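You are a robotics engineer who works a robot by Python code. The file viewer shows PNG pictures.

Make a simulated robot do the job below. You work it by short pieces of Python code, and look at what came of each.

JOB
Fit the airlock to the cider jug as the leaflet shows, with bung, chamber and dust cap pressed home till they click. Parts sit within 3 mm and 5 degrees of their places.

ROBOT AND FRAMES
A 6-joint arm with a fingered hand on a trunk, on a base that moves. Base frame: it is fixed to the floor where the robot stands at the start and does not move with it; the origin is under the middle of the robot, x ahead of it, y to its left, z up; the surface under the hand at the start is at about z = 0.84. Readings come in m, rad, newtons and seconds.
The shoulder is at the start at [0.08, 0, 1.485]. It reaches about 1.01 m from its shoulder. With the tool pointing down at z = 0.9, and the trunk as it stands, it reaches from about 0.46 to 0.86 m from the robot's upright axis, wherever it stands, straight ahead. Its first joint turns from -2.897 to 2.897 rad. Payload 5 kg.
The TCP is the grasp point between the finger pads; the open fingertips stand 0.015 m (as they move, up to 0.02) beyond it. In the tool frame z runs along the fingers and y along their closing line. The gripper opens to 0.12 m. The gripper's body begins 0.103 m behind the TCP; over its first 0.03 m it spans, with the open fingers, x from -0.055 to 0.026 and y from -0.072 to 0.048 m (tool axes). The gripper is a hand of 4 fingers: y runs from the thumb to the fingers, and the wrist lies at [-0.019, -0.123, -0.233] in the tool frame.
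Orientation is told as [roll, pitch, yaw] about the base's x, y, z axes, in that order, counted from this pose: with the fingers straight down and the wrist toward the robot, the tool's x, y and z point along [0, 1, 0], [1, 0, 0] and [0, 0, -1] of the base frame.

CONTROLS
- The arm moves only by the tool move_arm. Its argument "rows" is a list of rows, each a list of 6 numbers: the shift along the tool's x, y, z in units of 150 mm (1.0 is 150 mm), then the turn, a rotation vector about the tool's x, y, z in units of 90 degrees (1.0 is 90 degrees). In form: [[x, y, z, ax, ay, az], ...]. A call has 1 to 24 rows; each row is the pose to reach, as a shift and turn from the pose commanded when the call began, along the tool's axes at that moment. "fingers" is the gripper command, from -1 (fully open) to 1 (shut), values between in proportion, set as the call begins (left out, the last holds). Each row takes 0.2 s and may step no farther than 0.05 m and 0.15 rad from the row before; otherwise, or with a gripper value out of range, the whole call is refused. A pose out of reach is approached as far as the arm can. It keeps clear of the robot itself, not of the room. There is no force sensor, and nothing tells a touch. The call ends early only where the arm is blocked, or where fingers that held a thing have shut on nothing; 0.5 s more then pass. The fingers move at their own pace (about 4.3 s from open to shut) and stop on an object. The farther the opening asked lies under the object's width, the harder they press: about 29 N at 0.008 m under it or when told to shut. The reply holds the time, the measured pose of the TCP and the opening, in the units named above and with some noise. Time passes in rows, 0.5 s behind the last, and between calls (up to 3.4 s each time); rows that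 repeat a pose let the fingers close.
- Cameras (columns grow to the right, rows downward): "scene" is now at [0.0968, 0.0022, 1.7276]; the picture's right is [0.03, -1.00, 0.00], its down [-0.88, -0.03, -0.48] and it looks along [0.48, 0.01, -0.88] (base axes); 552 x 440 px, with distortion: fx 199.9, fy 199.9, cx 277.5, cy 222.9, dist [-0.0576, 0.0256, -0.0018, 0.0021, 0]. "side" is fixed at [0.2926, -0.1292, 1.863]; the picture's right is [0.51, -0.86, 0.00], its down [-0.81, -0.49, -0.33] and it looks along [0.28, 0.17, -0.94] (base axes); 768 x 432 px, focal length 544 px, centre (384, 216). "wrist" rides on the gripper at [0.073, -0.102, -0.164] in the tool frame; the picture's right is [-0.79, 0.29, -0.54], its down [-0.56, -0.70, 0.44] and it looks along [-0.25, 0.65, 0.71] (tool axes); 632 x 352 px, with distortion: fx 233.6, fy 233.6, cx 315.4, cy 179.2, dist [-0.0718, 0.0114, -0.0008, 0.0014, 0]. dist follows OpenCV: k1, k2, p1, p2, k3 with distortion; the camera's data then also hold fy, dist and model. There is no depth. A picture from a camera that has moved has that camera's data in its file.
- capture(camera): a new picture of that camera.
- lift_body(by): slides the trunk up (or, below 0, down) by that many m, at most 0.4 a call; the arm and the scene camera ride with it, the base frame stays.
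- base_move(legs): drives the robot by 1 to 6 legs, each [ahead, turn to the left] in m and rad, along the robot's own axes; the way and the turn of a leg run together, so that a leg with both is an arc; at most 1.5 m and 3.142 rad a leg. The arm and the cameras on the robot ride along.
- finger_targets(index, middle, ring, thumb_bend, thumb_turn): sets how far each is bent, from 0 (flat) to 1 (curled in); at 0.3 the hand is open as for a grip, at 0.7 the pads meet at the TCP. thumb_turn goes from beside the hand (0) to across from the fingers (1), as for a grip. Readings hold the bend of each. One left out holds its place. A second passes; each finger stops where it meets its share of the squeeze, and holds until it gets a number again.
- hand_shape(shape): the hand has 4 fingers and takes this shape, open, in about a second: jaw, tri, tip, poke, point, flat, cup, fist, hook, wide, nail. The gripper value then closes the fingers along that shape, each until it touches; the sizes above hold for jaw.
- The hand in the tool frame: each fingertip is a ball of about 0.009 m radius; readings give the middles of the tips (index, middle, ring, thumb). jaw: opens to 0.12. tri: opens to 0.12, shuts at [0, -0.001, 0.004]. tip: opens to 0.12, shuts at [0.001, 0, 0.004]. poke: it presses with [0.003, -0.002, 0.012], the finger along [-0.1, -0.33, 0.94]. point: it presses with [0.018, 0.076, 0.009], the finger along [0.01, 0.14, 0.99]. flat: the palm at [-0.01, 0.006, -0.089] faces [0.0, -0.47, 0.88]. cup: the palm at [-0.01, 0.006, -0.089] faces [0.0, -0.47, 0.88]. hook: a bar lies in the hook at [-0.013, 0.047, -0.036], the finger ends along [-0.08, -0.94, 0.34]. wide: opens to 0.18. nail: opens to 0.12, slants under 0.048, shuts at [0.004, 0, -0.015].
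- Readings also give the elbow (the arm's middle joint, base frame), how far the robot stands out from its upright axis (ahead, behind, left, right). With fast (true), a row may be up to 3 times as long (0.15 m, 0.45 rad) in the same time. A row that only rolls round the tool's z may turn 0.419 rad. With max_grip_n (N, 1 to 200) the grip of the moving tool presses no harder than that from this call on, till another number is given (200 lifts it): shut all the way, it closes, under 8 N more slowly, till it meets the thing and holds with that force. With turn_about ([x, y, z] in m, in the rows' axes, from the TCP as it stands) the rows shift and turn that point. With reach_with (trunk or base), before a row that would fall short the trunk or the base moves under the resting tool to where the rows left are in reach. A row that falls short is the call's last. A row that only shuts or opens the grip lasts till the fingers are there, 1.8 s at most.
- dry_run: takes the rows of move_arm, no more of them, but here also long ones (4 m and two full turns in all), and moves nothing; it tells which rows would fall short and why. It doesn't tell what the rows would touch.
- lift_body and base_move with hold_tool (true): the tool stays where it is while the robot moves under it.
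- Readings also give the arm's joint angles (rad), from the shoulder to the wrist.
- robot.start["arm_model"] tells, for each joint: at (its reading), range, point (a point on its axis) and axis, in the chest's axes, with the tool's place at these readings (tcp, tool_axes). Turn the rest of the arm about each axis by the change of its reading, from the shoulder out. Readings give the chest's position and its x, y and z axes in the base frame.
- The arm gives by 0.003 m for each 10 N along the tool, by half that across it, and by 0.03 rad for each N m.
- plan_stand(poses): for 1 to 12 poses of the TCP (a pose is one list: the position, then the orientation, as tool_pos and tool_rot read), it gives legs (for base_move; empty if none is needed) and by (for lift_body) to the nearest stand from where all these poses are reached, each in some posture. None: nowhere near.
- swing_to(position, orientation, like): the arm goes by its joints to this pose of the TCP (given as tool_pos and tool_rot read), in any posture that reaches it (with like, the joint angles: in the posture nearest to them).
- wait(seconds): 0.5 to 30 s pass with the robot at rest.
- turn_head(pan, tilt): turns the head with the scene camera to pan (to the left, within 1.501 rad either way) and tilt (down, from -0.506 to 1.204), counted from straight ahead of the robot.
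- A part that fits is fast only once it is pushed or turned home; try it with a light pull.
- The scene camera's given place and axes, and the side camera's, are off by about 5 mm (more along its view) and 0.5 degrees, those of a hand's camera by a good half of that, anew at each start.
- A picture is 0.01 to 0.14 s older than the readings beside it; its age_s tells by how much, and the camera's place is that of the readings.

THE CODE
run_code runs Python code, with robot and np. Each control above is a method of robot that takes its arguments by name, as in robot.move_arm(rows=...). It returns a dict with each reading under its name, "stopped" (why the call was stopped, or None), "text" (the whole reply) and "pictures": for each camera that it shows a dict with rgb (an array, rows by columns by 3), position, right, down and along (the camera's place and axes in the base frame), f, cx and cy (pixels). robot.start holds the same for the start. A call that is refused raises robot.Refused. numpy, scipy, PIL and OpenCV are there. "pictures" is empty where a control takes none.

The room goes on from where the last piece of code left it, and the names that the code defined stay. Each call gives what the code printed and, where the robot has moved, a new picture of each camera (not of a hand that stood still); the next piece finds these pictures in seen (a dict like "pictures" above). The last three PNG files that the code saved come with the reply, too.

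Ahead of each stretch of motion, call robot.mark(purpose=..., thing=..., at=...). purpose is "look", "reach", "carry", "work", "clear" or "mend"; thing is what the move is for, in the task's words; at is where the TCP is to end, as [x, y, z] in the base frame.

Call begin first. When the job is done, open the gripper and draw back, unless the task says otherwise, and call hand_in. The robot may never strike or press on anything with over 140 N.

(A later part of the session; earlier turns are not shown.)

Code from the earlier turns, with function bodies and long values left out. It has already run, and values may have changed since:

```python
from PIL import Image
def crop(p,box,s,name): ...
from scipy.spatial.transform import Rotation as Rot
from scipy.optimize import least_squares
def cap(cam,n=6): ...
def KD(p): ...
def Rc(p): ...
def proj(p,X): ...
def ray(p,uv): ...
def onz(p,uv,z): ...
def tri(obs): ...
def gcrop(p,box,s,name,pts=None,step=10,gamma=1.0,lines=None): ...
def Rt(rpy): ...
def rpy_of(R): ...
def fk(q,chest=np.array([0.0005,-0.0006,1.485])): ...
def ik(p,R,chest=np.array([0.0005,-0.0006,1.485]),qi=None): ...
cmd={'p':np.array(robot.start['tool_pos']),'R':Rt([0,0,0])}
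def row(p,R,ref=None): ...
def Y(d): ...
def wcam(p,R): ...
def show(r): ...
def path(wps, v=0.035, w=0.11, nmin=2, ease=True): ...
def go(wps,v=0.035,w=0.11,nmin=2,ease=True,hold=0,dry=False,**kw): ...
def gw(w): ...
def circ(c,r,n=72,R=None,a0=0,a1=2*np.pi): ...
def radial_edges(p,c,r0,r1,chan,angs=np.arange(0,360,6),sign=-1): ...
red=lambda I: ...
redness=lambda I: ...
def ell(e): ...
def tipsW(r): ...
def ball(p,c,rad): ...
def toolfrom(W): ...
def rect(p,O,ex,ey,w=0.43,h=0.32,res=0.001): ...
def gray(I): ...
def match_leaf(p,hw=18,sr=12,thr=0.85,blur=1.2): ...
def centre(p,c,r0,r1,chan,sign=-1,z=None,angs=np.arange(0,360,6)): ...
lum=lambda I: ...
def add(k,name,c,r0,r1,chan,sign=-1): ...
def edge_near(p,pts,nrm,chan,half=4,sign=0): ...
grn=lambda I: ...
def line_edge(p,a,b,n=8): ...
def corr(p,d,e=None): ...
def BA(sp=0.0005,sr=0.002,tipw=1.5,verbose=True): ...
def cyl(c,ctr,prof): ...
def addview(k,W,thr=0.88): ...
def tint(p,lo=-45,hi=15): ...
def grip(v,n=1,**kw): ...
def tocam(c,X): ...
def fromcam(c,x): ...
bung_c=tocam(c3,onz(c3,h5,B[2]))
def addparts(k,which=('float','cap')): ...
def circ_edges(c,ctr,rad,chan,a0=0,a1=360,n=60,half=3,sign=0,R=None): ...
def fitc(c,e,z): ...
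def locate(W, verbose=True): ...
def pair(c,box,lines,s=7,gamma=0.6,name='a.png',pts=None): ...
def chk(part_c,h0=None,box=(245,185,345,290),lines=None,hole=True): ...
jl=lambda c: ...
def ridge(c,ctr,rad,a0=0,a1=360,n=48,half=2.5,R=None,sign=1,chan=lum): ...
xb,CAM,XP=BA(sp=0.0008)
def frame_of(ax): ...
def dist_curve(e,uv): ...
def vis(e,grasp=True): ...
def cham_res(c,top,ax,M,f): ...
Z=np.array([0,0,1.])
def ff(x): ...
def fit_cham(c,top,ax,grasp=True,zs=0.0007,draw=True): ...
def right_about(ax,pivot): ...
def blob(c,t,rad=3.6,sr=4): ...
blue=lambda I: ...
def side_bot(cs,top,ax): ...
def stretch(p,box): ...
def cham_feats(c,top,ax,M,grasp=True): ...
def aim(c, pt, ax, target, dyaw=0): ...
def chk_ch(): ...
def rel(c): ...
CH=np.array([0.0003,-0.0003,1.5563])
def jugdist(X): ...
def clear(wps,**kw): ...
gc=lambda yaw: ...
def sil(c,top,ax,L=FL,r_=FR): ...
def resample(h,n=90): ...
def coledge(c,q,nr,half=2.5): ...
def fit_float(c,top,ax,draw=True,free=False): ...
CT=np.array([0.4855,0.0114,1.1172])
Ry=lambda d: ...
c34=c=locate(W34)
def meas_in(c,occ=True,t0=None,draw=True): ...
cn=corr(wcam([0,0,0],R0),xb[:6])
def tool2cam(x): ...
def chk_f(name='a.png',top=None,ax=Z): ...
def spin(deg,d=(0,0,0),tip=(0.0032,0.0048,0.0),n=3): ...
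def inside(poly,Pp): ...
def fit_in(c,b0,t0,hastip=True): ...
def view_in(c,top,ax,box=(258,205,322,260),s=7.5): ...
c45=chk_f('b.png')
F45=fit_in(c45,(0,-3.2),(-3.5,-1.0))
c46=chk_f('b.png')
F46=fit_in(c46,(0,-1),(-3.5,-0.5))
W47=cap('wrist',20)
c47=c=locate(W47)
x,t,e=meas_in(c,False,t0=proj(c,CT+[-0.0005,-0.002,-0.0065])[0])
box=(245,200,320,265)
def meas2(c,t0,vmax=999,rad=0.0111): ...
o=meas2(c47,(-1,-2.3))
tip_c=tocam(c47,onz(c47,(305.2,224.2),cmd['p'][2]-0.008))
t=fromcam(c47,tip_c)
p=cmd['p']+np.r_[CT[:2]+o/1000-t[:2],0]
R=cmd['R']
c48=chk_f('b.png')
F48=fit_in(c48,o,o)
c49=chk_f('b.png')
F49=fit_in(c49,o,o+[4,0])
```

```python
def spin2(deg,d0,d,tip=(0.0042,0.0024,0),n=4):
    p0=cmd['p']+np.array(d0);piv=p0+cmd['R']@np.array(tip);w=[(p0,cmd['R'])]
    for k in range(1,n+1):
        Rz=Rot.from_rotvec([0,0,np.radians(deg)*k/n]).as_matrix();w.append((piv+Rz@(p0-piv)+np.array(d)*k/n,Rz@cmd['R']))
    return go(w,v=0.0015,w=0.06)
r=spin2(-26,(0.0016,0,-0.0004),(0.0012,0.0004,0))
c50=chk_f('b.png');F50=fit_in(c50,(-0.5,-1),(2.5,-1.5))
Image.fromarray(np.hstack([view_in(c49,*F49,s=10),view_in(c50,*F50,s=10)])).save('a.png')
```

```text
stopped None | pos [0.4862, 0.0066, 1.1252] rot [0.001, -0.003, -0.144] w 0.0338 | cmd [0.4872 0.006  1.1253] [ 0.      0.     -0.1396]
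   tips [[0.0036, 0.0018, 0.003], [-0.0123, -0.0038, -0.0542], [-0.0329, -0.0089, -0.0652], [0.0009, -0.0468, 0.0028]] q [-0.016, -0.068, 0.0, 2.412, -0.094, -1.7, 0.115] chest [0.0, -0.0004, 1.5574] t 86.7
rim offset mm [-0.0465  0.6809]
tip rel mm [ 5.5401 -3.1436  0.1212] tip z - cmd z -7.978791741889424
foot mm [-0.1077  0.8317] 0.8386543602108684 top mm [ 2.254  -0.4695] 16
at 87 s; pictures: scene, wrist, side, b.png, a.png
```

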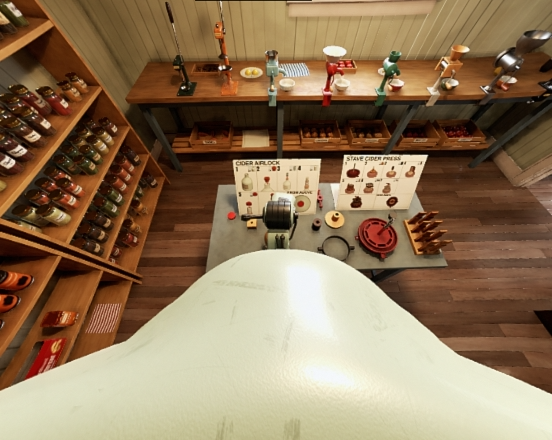

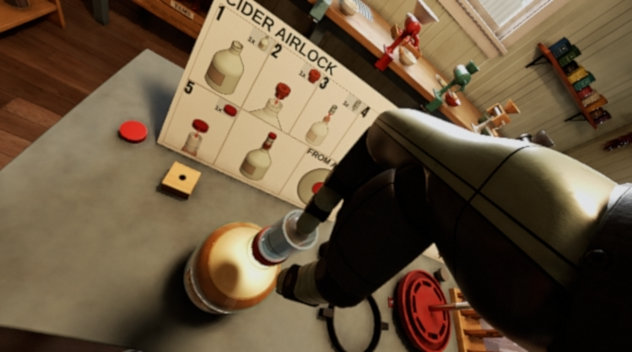

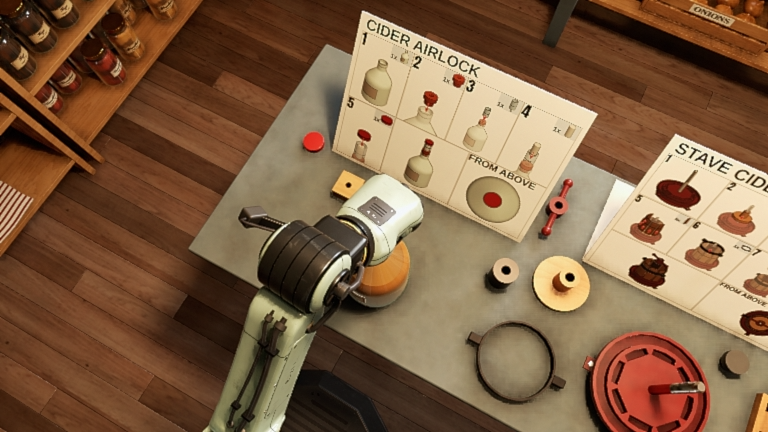

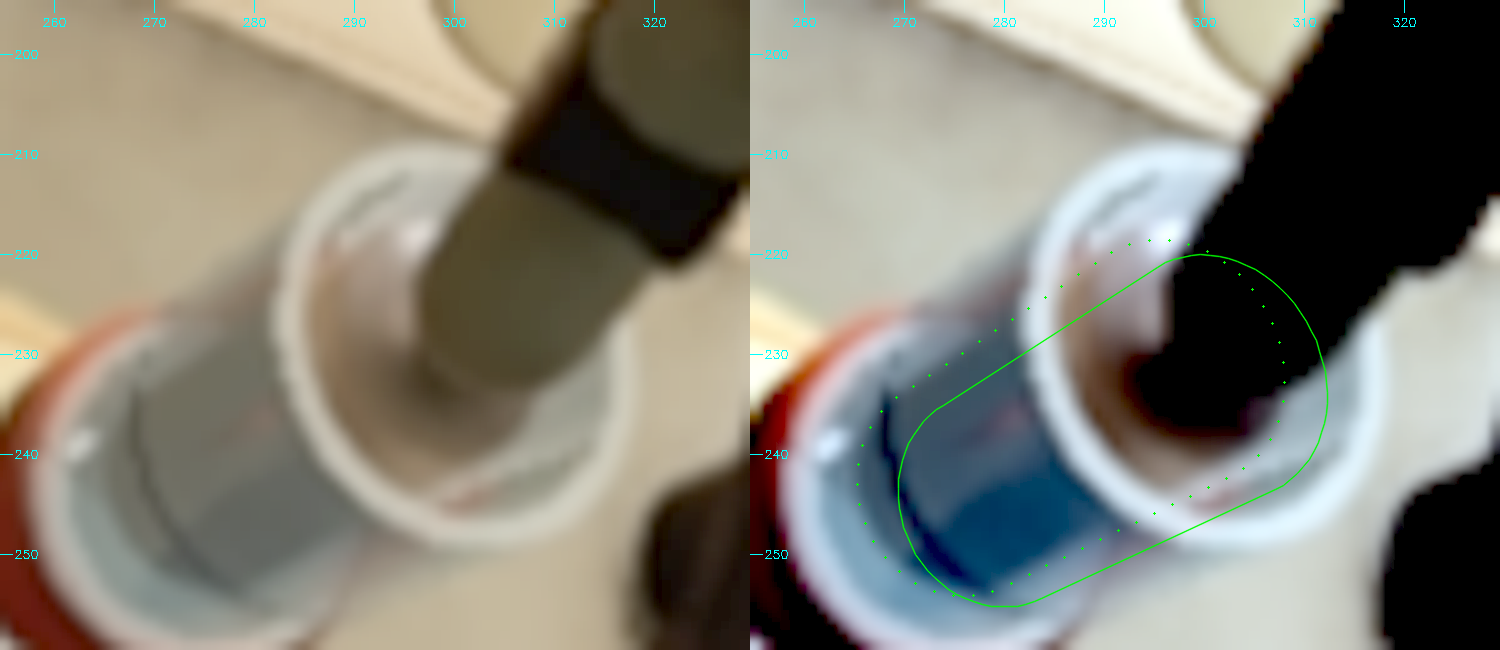

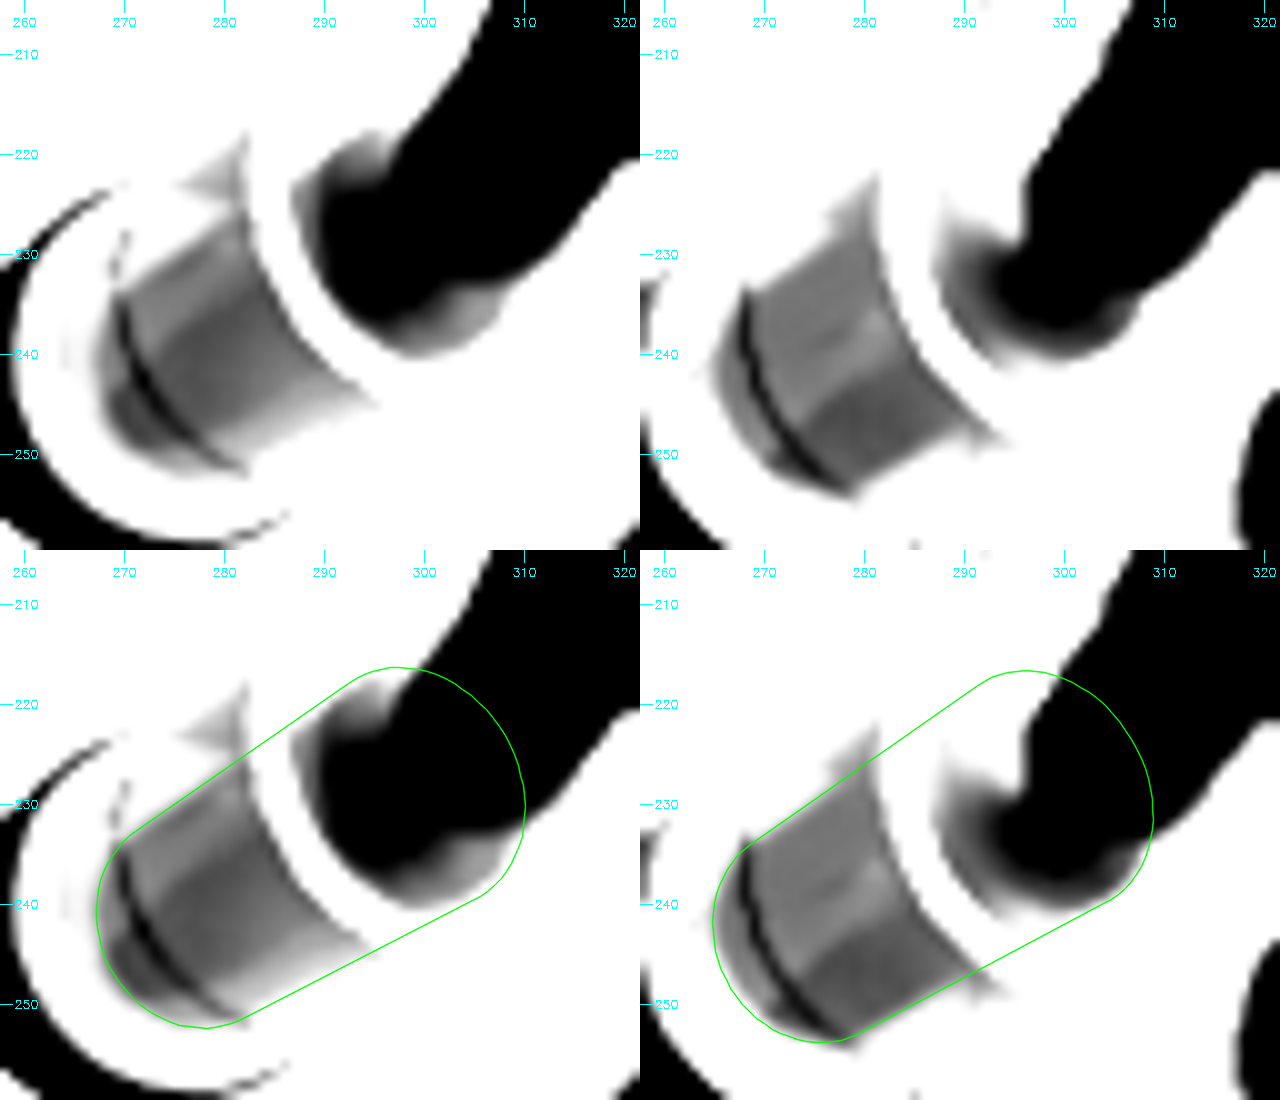

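```python
p=cmd['p']+[-0.003,0.0014,0]
r=go([(p,cmd['R']),(p+[0,0,0.004],cmd['R']),(p+[0.001,0.001,0.033],cmd['R'])],v=0.004)
W51=cap('wrist',20);c51=c=locate(W51)
o=meas2(c,(0,0))
pair(c,(245,205,320,270),[sil(c,CT-[0,0,0.0065],Z)]+cyl(c,CT,[(0.017,CT[2])]),s=10,gamma=0.8)
```

```text
stopped None | pos [0.485, 0.008, 1.1577] rot [0.001, -0.003, -0.143] w 0.0346 | cmd [0.4852 0.0084 1.1583] [ 0.      0.     -0.1396]
   tips [[0.0045, 0.0027, 0.0037], [-0.0123, -0.0038, -0.0542], [-0.0329, -0.0089, -0.0652], [0.0009, -0.0468, 0.0028]] q [-0.023, -0.003, 0.0, 2.47, -0.101, -1.82, 0.108] chest [0.0003, -0.0005, 1.5574] t 89.4
locate 22 [ 0.0001 -0.0002 -0.0006 -0.0019  0.0001  0.0004] 0.08749005737174266
float offset mm [1.0811 0.4209] 1.1601862918891976
at 89 s; pictures: scene, wrist, side, a.png
```

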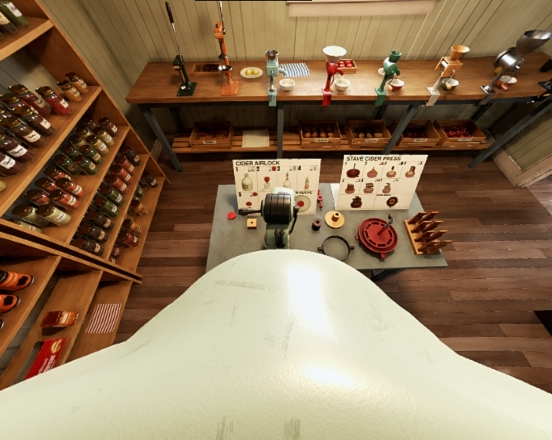

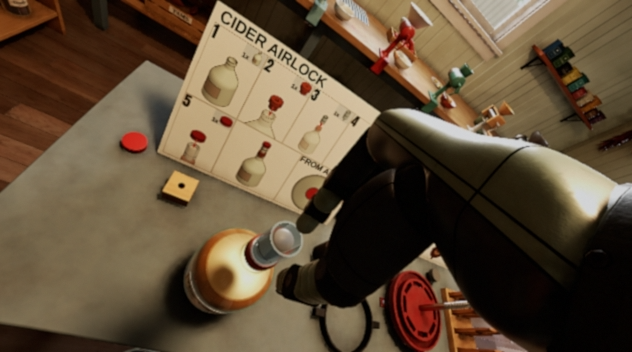

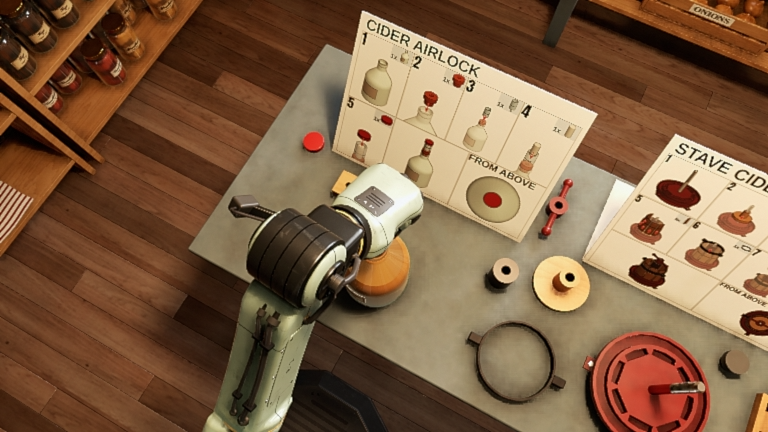

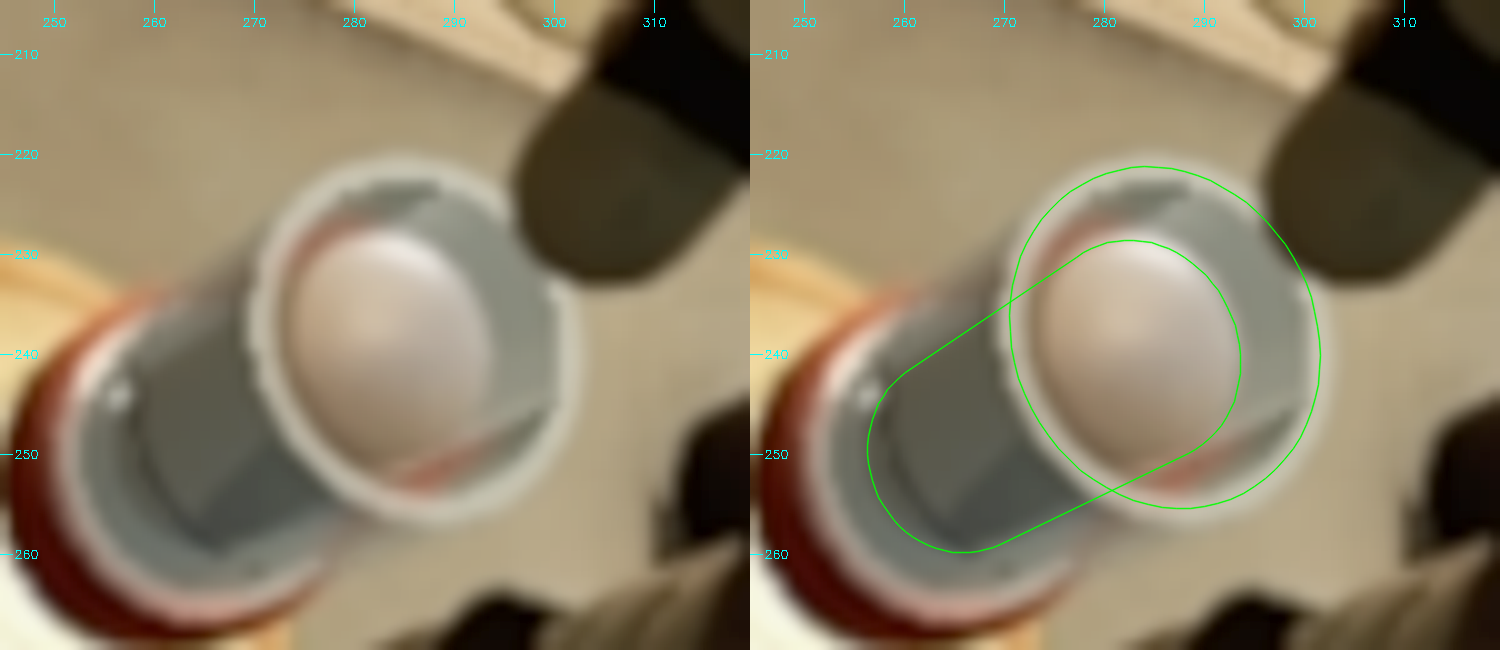

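```python
Cp=XP['cap'];print(Cp,xb[18+6*8+3])
tgt=Cp-gc(38);print(tgt)
wps=[((0.55,0.11,1.16),Y(5)),((0.63,0.25,1.05),Y(28)),((tgt[0]-0.002,tgt[1],0.95),Y(38)),((tgt[0],tgt[1],0.89),Y(38))]
clear(wps+[((tgt[0],tgt[1],0.858),Y(38))])
for k in('W12','W2','W3'):
    c=CAM[k]
ims=[gcrop(CAM[k],(int(u-30),int(v-25),int(u+30),int(v+30)),8,'a.png',gamma=0.5,lines=cyl(CAM[k],Cp,[(0.021,Cp[2]),(0.021,0.8417)])) for k in('W12','W2','W3') for u,v in proj(CAM[k],Cp)]
Image.fromarray(np.hstack(ims)).save('a.png')
```

```text
[0.6575 0.268  0.855 ] 0.8416671319317723
[0.6579 0.269  0.8512]
[0.4942 0.0222 1.1589] yaw -6 margin 0.12 forearm 0.197 hand 0.084 fingers 0.023 leaflet 0.261
[0.5053 0.0392 1.1594] yaw -4 margin 0.15 forearm 0.190 hand 0.083 fingers 0.022 leaflet 0.251
[0.5179 0.0587 1.1598] yaw -2 margin 0.19 forearm 0.182 hand 0.083 fingers 0.023 leaflet 0.240
[0.5316 0.0801 1.1599] yaw 1 margin 0.20 forearm 0.174 hand 0.083 fingers 0.033 leaflet 0.229
[0.5457 0.1028 1.16  ] yaw 4 margin 0.22 forearm 0.166 hand 0.083 fingers 0.051 leaflet 0.216
[0.5598 0.127  1.1579] yaw 7 margin 0.24 forearm 0.159 hand 0.084 fingers 0.073 leaflet 0.201
[0.5744 0.1542 1.1478] yaw 11 margin 0.29 forearm 0.151 hand 0.087 fingers 0.099 leaflet 0.181
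[0.589  0.1824 1.1305] yaw 15 margin 0.37 forearm 0.142 hand 0.096 fingers 0.128 leaflet 0.157
[0.603  0.2091 1.1078] yaw 19 margin 0.46 forearm 0.132 hand 0.113 fingers 0.156 leaflet 0.132
[0.6159 0.2316 1.0822] yaw 23 margin 0.55 forearm 0.122 hand 0.134 fingers 0.181 leaflet 0.107
[0.6272 0.2472 1.0566] yaw 27 margin 0.63 forearm 0.110 hand 0.154 fingers 0.186 leaflet 0.093
[0.6374 0.2564 1.0306] yaw 30 margin 0.72 forearm 0.098 hand 0.168 fingers 0.186 leaflet 0.069
[0.647  0.2637 1.0002] yaw 33 margin 0.81 forearm 0.084 hand 0.171 fingers 0.187 leaflet 0.058
[0.6537 0.2681 0.9694] yaw 36 margin 0.90 forearm 0.071 hand 0.166 fingers 0.191 leaflet 0.049
[0.6563 0.269  0.9414] yaw 38 margin 0.98 forearm 0.061 hand 0.160 fingers 0.193 leaflet 0.032
[0.6574 0.269  0.9158] yaw 38 margin 1.06 forearm 0.054 hand 0.156 fingers 0.193 leaflet 0.017
[0.6579 0.269  0.8929] yaw 38 margin 1.06 forearm 0.050 hand 0.156 fingers 0.194 leaflet 0.005
[0.6579 0.269  0.8736] yaw 38 margin 0.98 forearm 0.047 hand 0.156 fingers 0.194 leaflet -0.005
[0.6579 0.269  0.858 ] yaw 38 margin 0.91 forearm 0.046 hand 0.156 fingers 0.194 leaflet -0.013
Traceback (most recent call last):
  File "code71", line 9, in <module>
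    Image.fromarray(np.hstack(ims)).save('a.png')
                    ~~~~~~~~~^^^^^
ValueError: all the input array dimensions except for the concatenation axis must match exactly, but along dimension 0, the array at index 0 has size 440 and the array at index 2 has size 432
at 89 s; pictures: a.png
```

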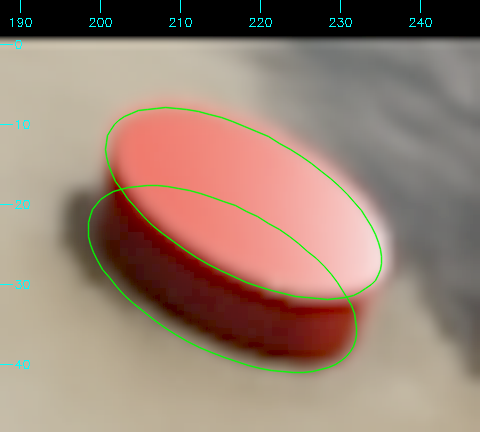

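```python
Lb=XP['lBL'];Lp=np.array([XP[n] for n in XP if n[0]=='L']);_,_,vt=np.linalg.svd(Lp-Lp.mean(0));nl=vt[2]*-np.sign(vt[2,0])
lx=np.cross(Z,nl);lx/=np.linalg.norm(lx);lx*=-np.sign(lx[1]);ly=np.cross(nl,lx);ly*=np.sign(ly[2]);print(nl,lx,ly)
def leafdist(X):
    D=X-Lb;a=D@lx;n=D@nl
    return np.where((a>0)&(n<0),np.maximum(-a,n),np.hypot(np.clip(-a,0,None),np.clip(n,0,None)))
palm=np.array([[-0.06,y,-0.089+(y-0.006)*0.534] for y in np.linspace(-0.07,0.05,13)])
ring=np.vstack([np.linspace([-0.036,0.045,-0.08],[-0.036,0.03,-0.04],5),np.linspace([-0.036,0.03,-0.04],[-0.035,-0.002,-0.045],5)])
mid=np.array([[-0.011,0.04,0.005],[-0.012,0.058,-0.04]])
for yaw in(30,40,50,55,60,70):
    p=np.r_[tgt[:2],0.857];R=Y(yaw);q,e=ik(p,R,CH);pts=fk(q,CH)[2]
    print(yaw,'palm %.3f ring %.3f mid %.3f forearm axis %.3f'%(leafdist(p+palm@R.T).min(),leafdist(p+ring@R.T).min()-0.011,leafdist(p+mid@R.T).min()-0.01,jugdist(np.linspace(pts[3],pts[5],30)).min()),q.round(2))
```

```text
[-0.8651 -0.0437  0.4997] [ 0.0505 -0.9987  0.    ] [0.4991 0.0252 0.8662]
30 palm 0.003 ring 0.006 mid 0.041 forearm axis 0.117 [-0.38  0.39  0.    0.98  0.13 -0.73 -0.21]
40 palm 0.008 ring 0.007 mid 0.048 forearm axis 0.103 [-0.34  0.42  0.    0.93  0.31 -0.76 -0.52]
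50 palm 0.011 ring 0.008 mid 0.055 forearm axis 0.092 [-0.31  0.47  0.    0.85  0.46 -0.81 -0.8 ]
55 palm 0.013 ring 0.010 mid 0.058 forearm axis 0.088 [-0.29  0.5   0.    0.8   0.52 -0.84 -0.93]
60 palm 0.014 ring 0.012 mid 0.061 forearm axis 0.086 [-0.28  0.53  0.    0.74  0.58 -0.87 -1.06]
70 palm 0.015 ring 0.017 mid 0.066 forearm axis 0.089 [-0.26  0.63  0.    0.57  0.67 -0.91 -1.31]
at 89 s; pictures: none, as the robot has not moved
```

```python
tgt=Cp-gc(48)
robot.mark(purpose='reach',thing='dust cap',at=[0.658,0.269,0.858])
r=robot.hand_shape(shape='tri');show(r)
wps=[((0.55,0.11,1.162),Y(8)),((0.63,0.25,1.05),Y(35)),((tgt[0]-0.003,tgt[1]+0.001,0.96),Y(48)),((tgt[0],tgt[1],0.895),Y(48))]
r=go(wps,fingers=gw(0.06),max_grip_n=15);R52=r
W52=cap('wrist',10);S52=cap('side',16);C52=cap('scene')
c52=c=corr(W52,xb[:6]);print(len(match_leaf(W52,thr=0.85)))
pair(c,(240,170,350,300),cyl(c,Cp,[(0.021,Cp[2]),(0.021,0.8417)])+[ball(c,fromcam(c,tool2cam(t)),0.008) for t in r['fingertips']],s=6.5,gamma=0.7)
gcrop(S52,(260,80,430,320),5,'b.png')
cs=corr(S52,xb[6:12]);meas_in(cs,False,t0=proj(cs,CT-[0,0,0.0065])[0])
pair(cs,(355,213,395,262),cyl(cs,CT,[(0.017,CT[2]),(0.0113,CT[2]-0.0065)]),s=14,gamma=1.3,name='c.png')
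```

```text
stopped None | pos [0.485, 0.008, 1.1574] rot [0.001, -0.002, -0.143] w 0.1124 | cmd [0.4852 0.0084 1.1583] [ 0.      0.     -0.1396]
   tips [[0.0109, 0.0662, 0.0038], [-0.0103, 0.0623, 0.0057], [-0.0329, -0.0089, -0.0652], [0.0001, -0.0691, 0.002]] q [-0.024, -0.003, 0.0, 2.468, -0.101, -1.82, 0.108] chest [0.0004, -0.0005, 1.5574] t 90.3
stopped None | pos [0.6564, 0.2691, 0.8947] rot [-0.004, 0.002, 0.839] w 0.0599 | cmd [0.6577 0.2691 0.895 ] [0.     0.     0.8378]
   tips [[0.0102, 0.0391, 0.0049], [-0.0116, 0.039, 0.0048], [-0.0329, -0.0089, -0.0652], [-0.0002, -0.04, 0.0039]] q [-0.312, 0.419, 0.0, 1.049, 0.386, -0.927, -0.675] chest [0.0005, -0.0003, 1.5574] t 94.5
0
rim [0.4856 0.0113 0.0169] 0.00011848732309870796
depth 0.0085 offset mm [1.3247 0.6698] 1.4843776857289348 r 0.011786510423759743
depth 0.0065 offset mm [0.8082 0.3025] 0.8629746431759475 r 0.011755304973544762
depth 0.0045 offset mm [ 0.2917 -0.0647] 0.2988393016314302 r 0.011724097538043092
depth 0.0025 offset mm [-0.2247 -0.432 ] 0.48694914172719245 r 0.011692891090509201
depth 0 offset mm [-0.8703 -0.8911] 1.2455671406642261 r 0.011653882637257678
at 94 s; pictures: scene, wrist, side, a.png, b.png, c.png
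```

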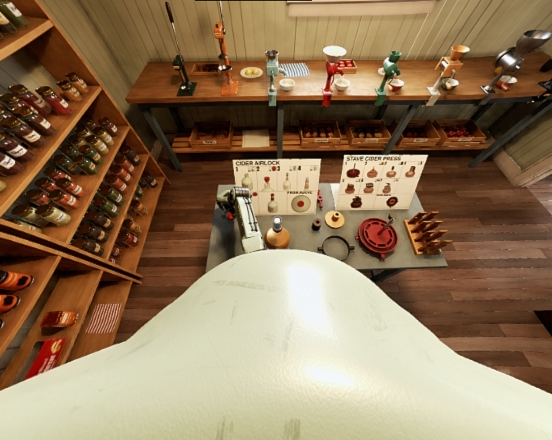

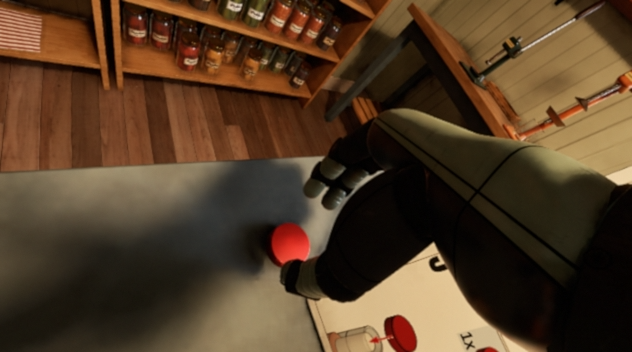

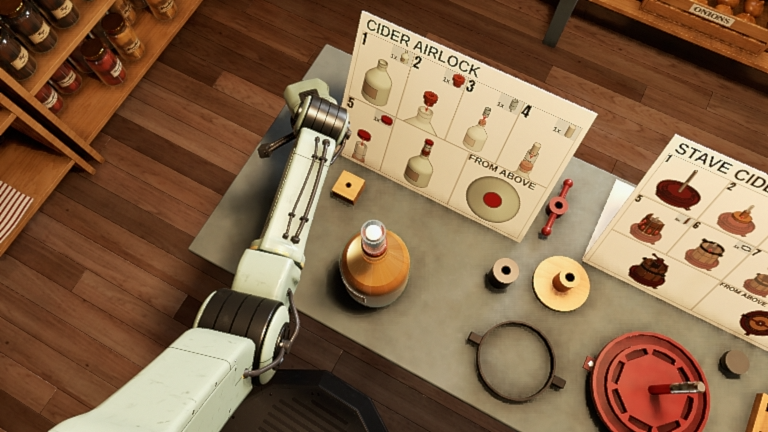

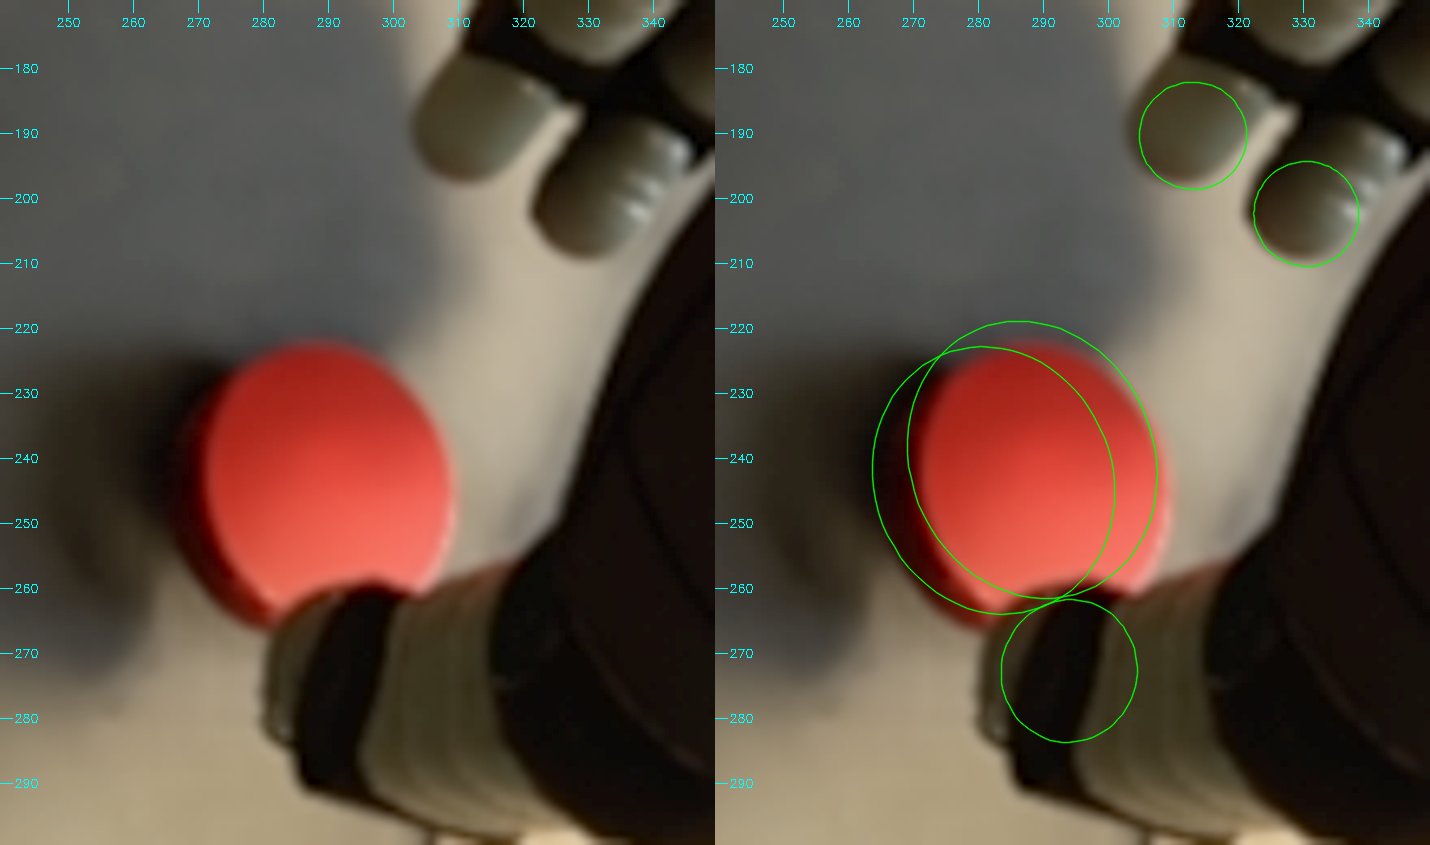

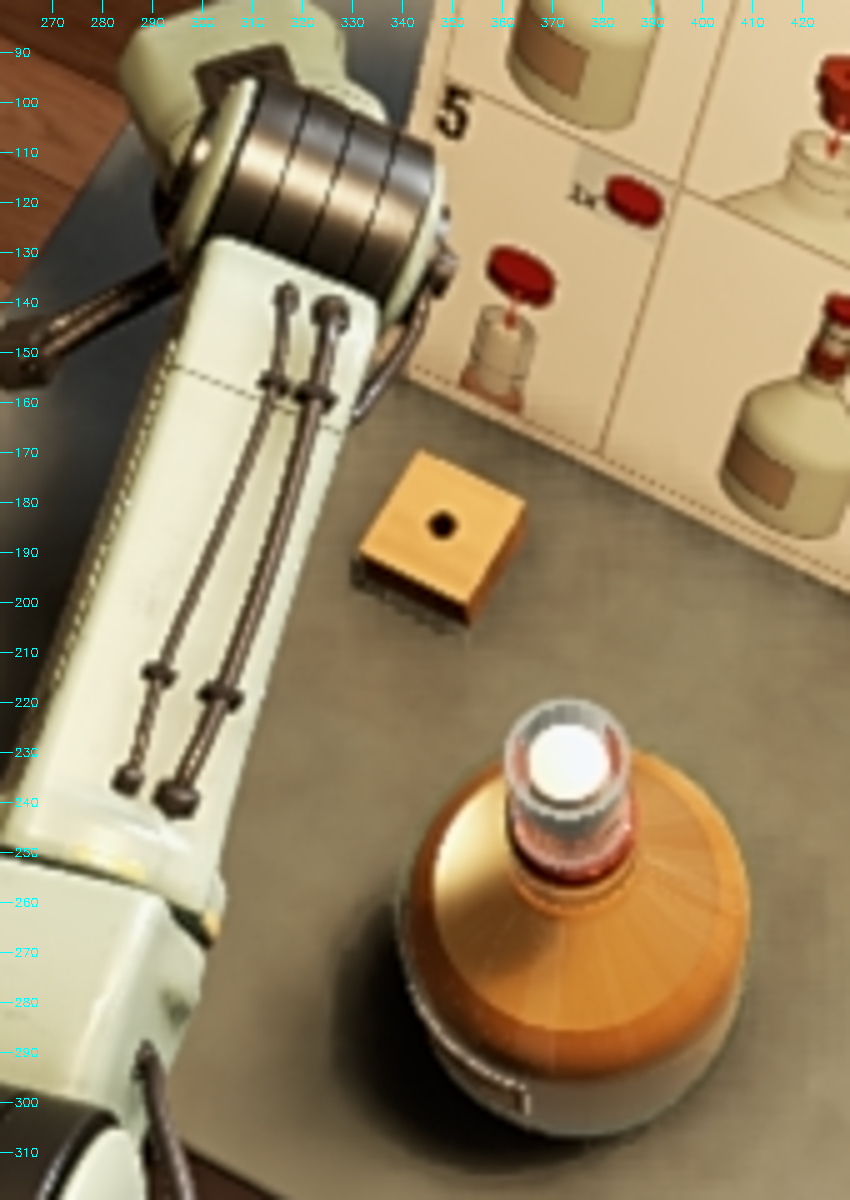

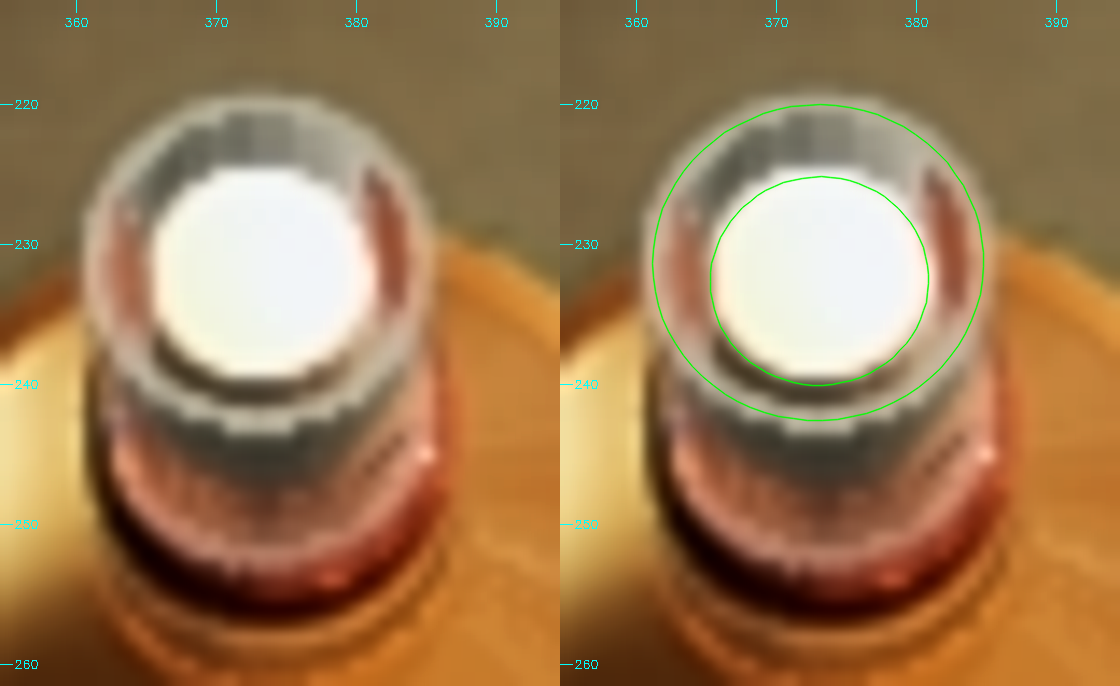

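```python
capch=lambda I:I[...,0]-0.7*I[...,1]
def cap_edges(c,ctr,vmax,R=None):
    e,st=circ_edges(c,ctr,0.021,lambda I:np.clip(I[...,0]-0.55*I[...,1],0,None)**1.5,n=72,half=2.5,sign=-1,R=R)
    return e[((e[:,1]<vmax)|(e[:,0]<280))&(e[:,0]<333-(e[:,1]-215)*0.33)]
def locate_cap(W,vmax,e0=np.zeros(6),usecap=True):
    o=18+6*8;zt,yl,sl,xn,sn=xb[o+3:o+8];e=np.array(e0,float)
    for it in range(3):
        c=corr(W,xb[:6],e)
        ec=cap_edges(c,Cp,vmax)
        def ln(Pts,chan,sel):
            uv=proj(c,Pts);t=np.gradient(uv,axis=0);t/=np.linalg.norm(t,axis=1)[:,None];ok=sel(uv)
            if ok.sum()<2: return np.zeros((0,2))
            q,st=edge_near(c,uv[ok],np.c_[-t[ok,1],t[ok,0]],chan,4);return q[st>4]
        TL=np.array([[x,yl+sl*(x-0.6),zt] for x in np.linspace(0.42,0.84,30)])
        et=ln(TL,blue,lambda uv:(uv[:,0]>15)&(uv[:,0]<290))
        ob=match_leaf(c,hw=12,thr=0.8);ob={n:u for n,u in ob.items() if n in('L19','L20','L18') and u[1]<345}
        def f(x):
            k=corr(W,xb[:6],x)
            return np.concatenate([dist_curve(ec,proj(k,circ(Cp,0.021)))/(0.5 if usecap else 1e3),dist_curve(et,proj(k,TL))/0.6,x/np.r_[[0.002]*3,[0.003]*3]]+[(proj(k,XP[n])[0]-u)/0.4 for n,u in ob.items()])
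        s=least_squares(f,e,loss='soft_l1',x_scale=0.001);e=s.x
    print('corr',e,len(ec),len(et),list(ob),np.sqrt((s.fun**2).mean()));return corr(W,xb[:6],e),e
d=Cp-onz(c52,(290.2,243.6),Cp[2]);print(d)
c52,e52=locate_cap(W52,256,np.r_[d,0,0,0]);c=c52
g=fromcam(c,bung_c);print('grip centre',g,'cap',Cp,'tips',[fromcam(c,tool2cam(t)) for t in r['fingertips']],'up',Rc(c).T@Rc(cn)@Z)
gcrop(c,(150,130,520,352),4,'a.png',lines=cyl(c,Cp,[(0.021,Cp[2]),(0.021,0.8417)])+[proj(c,np.linspace(Lb,Lb+lx*0.1,10)),proj(c,np.linspace(Lb,Lb+ly*0.2,10))],pts=proj(c,[XP['L19'],XP['L20'],XP['L17']]),step=20,gamma=0.7)
```

```text
[0.0002 0.0041 0.    ]
corr [-0.0016  0.0042  0.0007 -0.0017 -0.0015  0.0019] 54 16 ['L19'] 0.7330268571222798
grip centre [0.6577 0.271  0.8989] cap [0.6575 0.268  0.855 ] tips [array([0.6765, 0.3079, 0.89  ]), array([0.6926, 0.2933, 0.8903]), array([0.6762, 0.2437, 0.9604]), array([0.6314, 0.2421, 0.8911])] up [-0.0046  0.0045  1.    ]
at 94 s; pictures: a.png
```

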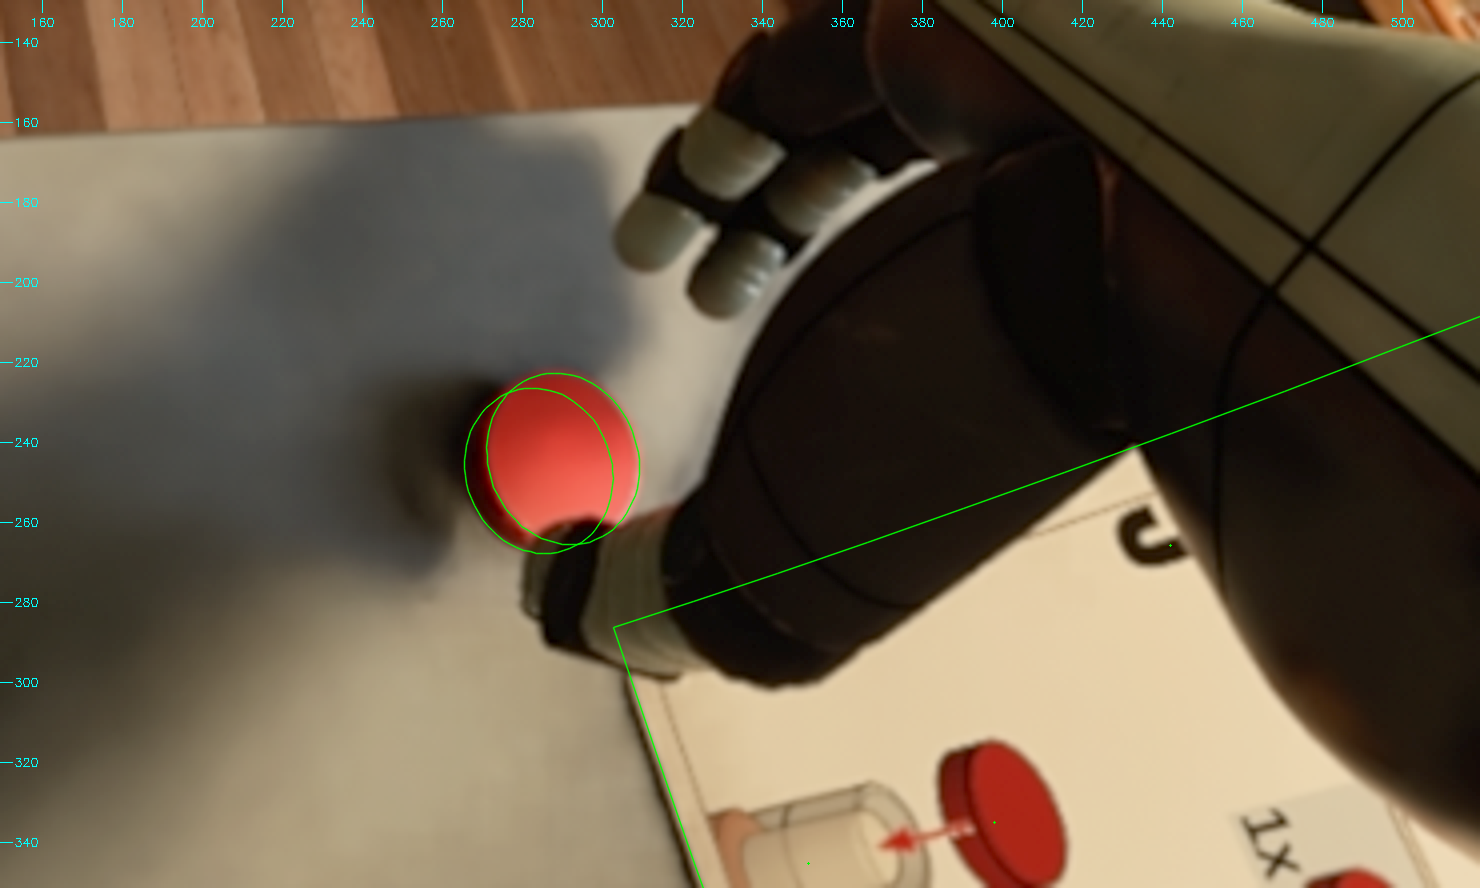

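```python
p=cmd['p']+[-0.0002,-0.003,0]
r=go([(np.r_[p[:2],0.878],Y(48)),(np.r_[p[:2],0.8585],Y(48))],v=0.009);R53=r
W53=cap('wrist',10);S53=cap('side',6)
c53,e53=locate_cap(W53,256,e52);c=c53
g=fromcam(c,bung_c);print('grip centre',g,g[2]-cmd['p'][2],'cap',Cp,'tips',[fromcam(c,tool2cam(t)) for t in r['fingertips']])
pair(c,(260,170,360,290),cyl(c,Cp,[(0.021,Cp[2]),(0.021,0.8417)]),s=7,gamma=0.5)
```

```text
stopped None | pos [0.6572, 0.2669, 0.859] rot [-0.004, 0.0, 0.839] w 0.0599 | cmd [0.6575 0.2661 0.8585] [0.     0.     0.8378]
   tips [[0.0102, 0.0391, 0.0049], [-0.0116, 0.039, 0.0048], [-0.0329, -0.0089, -0.0652], [-0.0002, -0.04, 0.0039]] q [-0.309, 0.45, 0.0, 0.89, 0.433, -0.81, -0.749] chest [0.0005, -0.0004, 1.5574] t 96.1
corr [-0.002   0.004   0.0009 -0.0041 -0.0024  0.0002] 56 14 ['L19'] 0.6937168755086871
grip centre [0.6569 0.2677 0.8633] 0.0047666830622313805 cap [0.6575 0.268  0.855 ] tips [array([0.6757, 0.3047, 0.8544]), array([0.6918, 0.29  , 0.8546]), array([0.6753, 0.2406, 0.9249]), array([0.6306, 0.2389, 0.8555])]
at 96 s; pictures: scene, wrist, side, a.png
```

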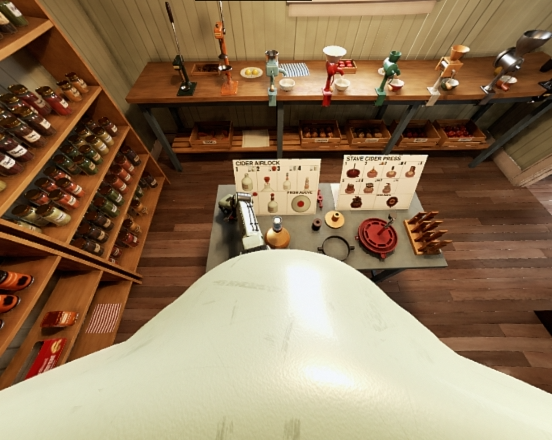

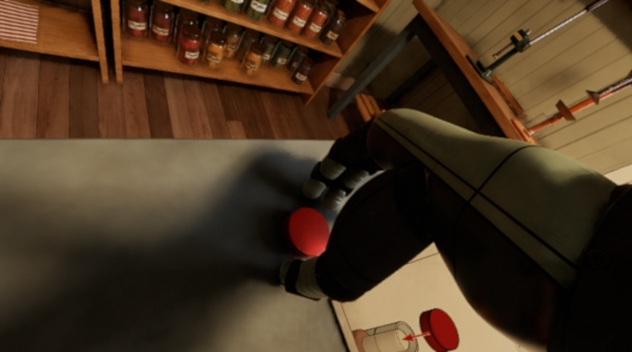

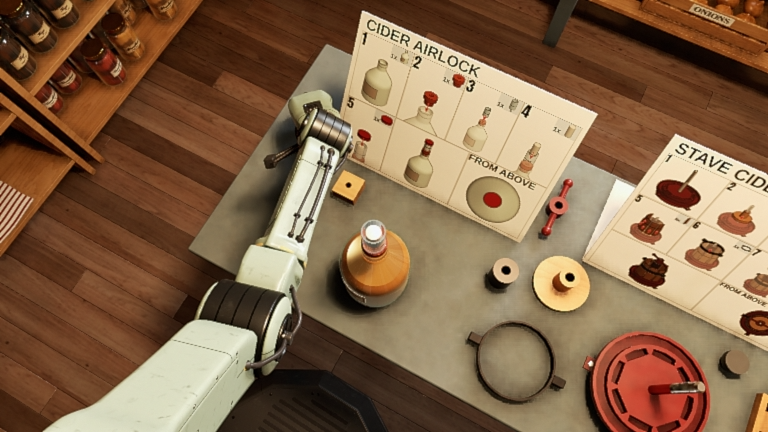

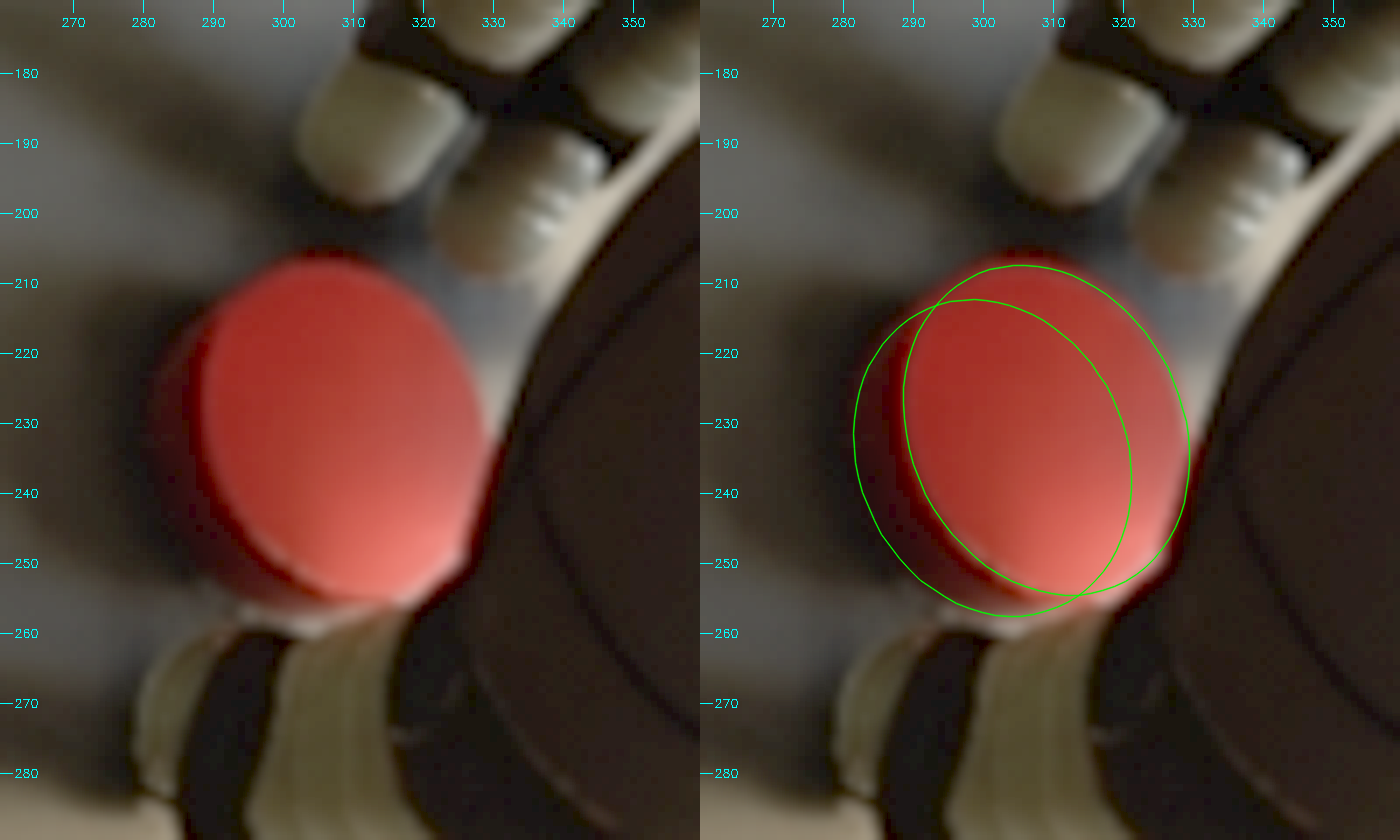

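```python
r=go([(cmd['p']+[0.0003,0,-0.0013],Y(48))],nmin=1,hold=6,fingers=1.0,max_grip_n=15);R54=r
W54=cap('wrist',10)
c54,e54=locate_cap(W54,240,e53,False);c=c54=corr(W54,xb[:6],e53)
print('grip centre',fromcam(c,bung_c))
pair(c,(260,170,360,290),cyl(c,Cp,[(0.021,Cp[2]),(0.021,0.8417)]),s=7,gamma=0.5)
```

```text
stopped None | pos [0.6567, 0.2671, 0.8574] rot [-0.004, 0.0, 0.839] w 0.0345 | cmd [0.6578 0.2661 0.8572] [0.     0.     0.8378]
   tips [[0.011, 0.0243, 0.0039], [-0.0112, 0.0253, 0.0052], [-0.0333, -0.0077, -0.0718], [0.0007, -0.0288, 0.0031]] q [-0.309, 0.452, 0.0, 0.881, 0.435, -0.803, -0.752] chest [0.0004, -0.0004, 1.5574] t 98.0
corr [-0.0009  0.0015  0.0009  0.0011 -0.0002  0.0005] 41 14 ['L19'] 0.25460387170081267
grip centre [0.6574 0.2684 0.8619]
at 98 s; pictures: scene, wrist, side, a.png
```

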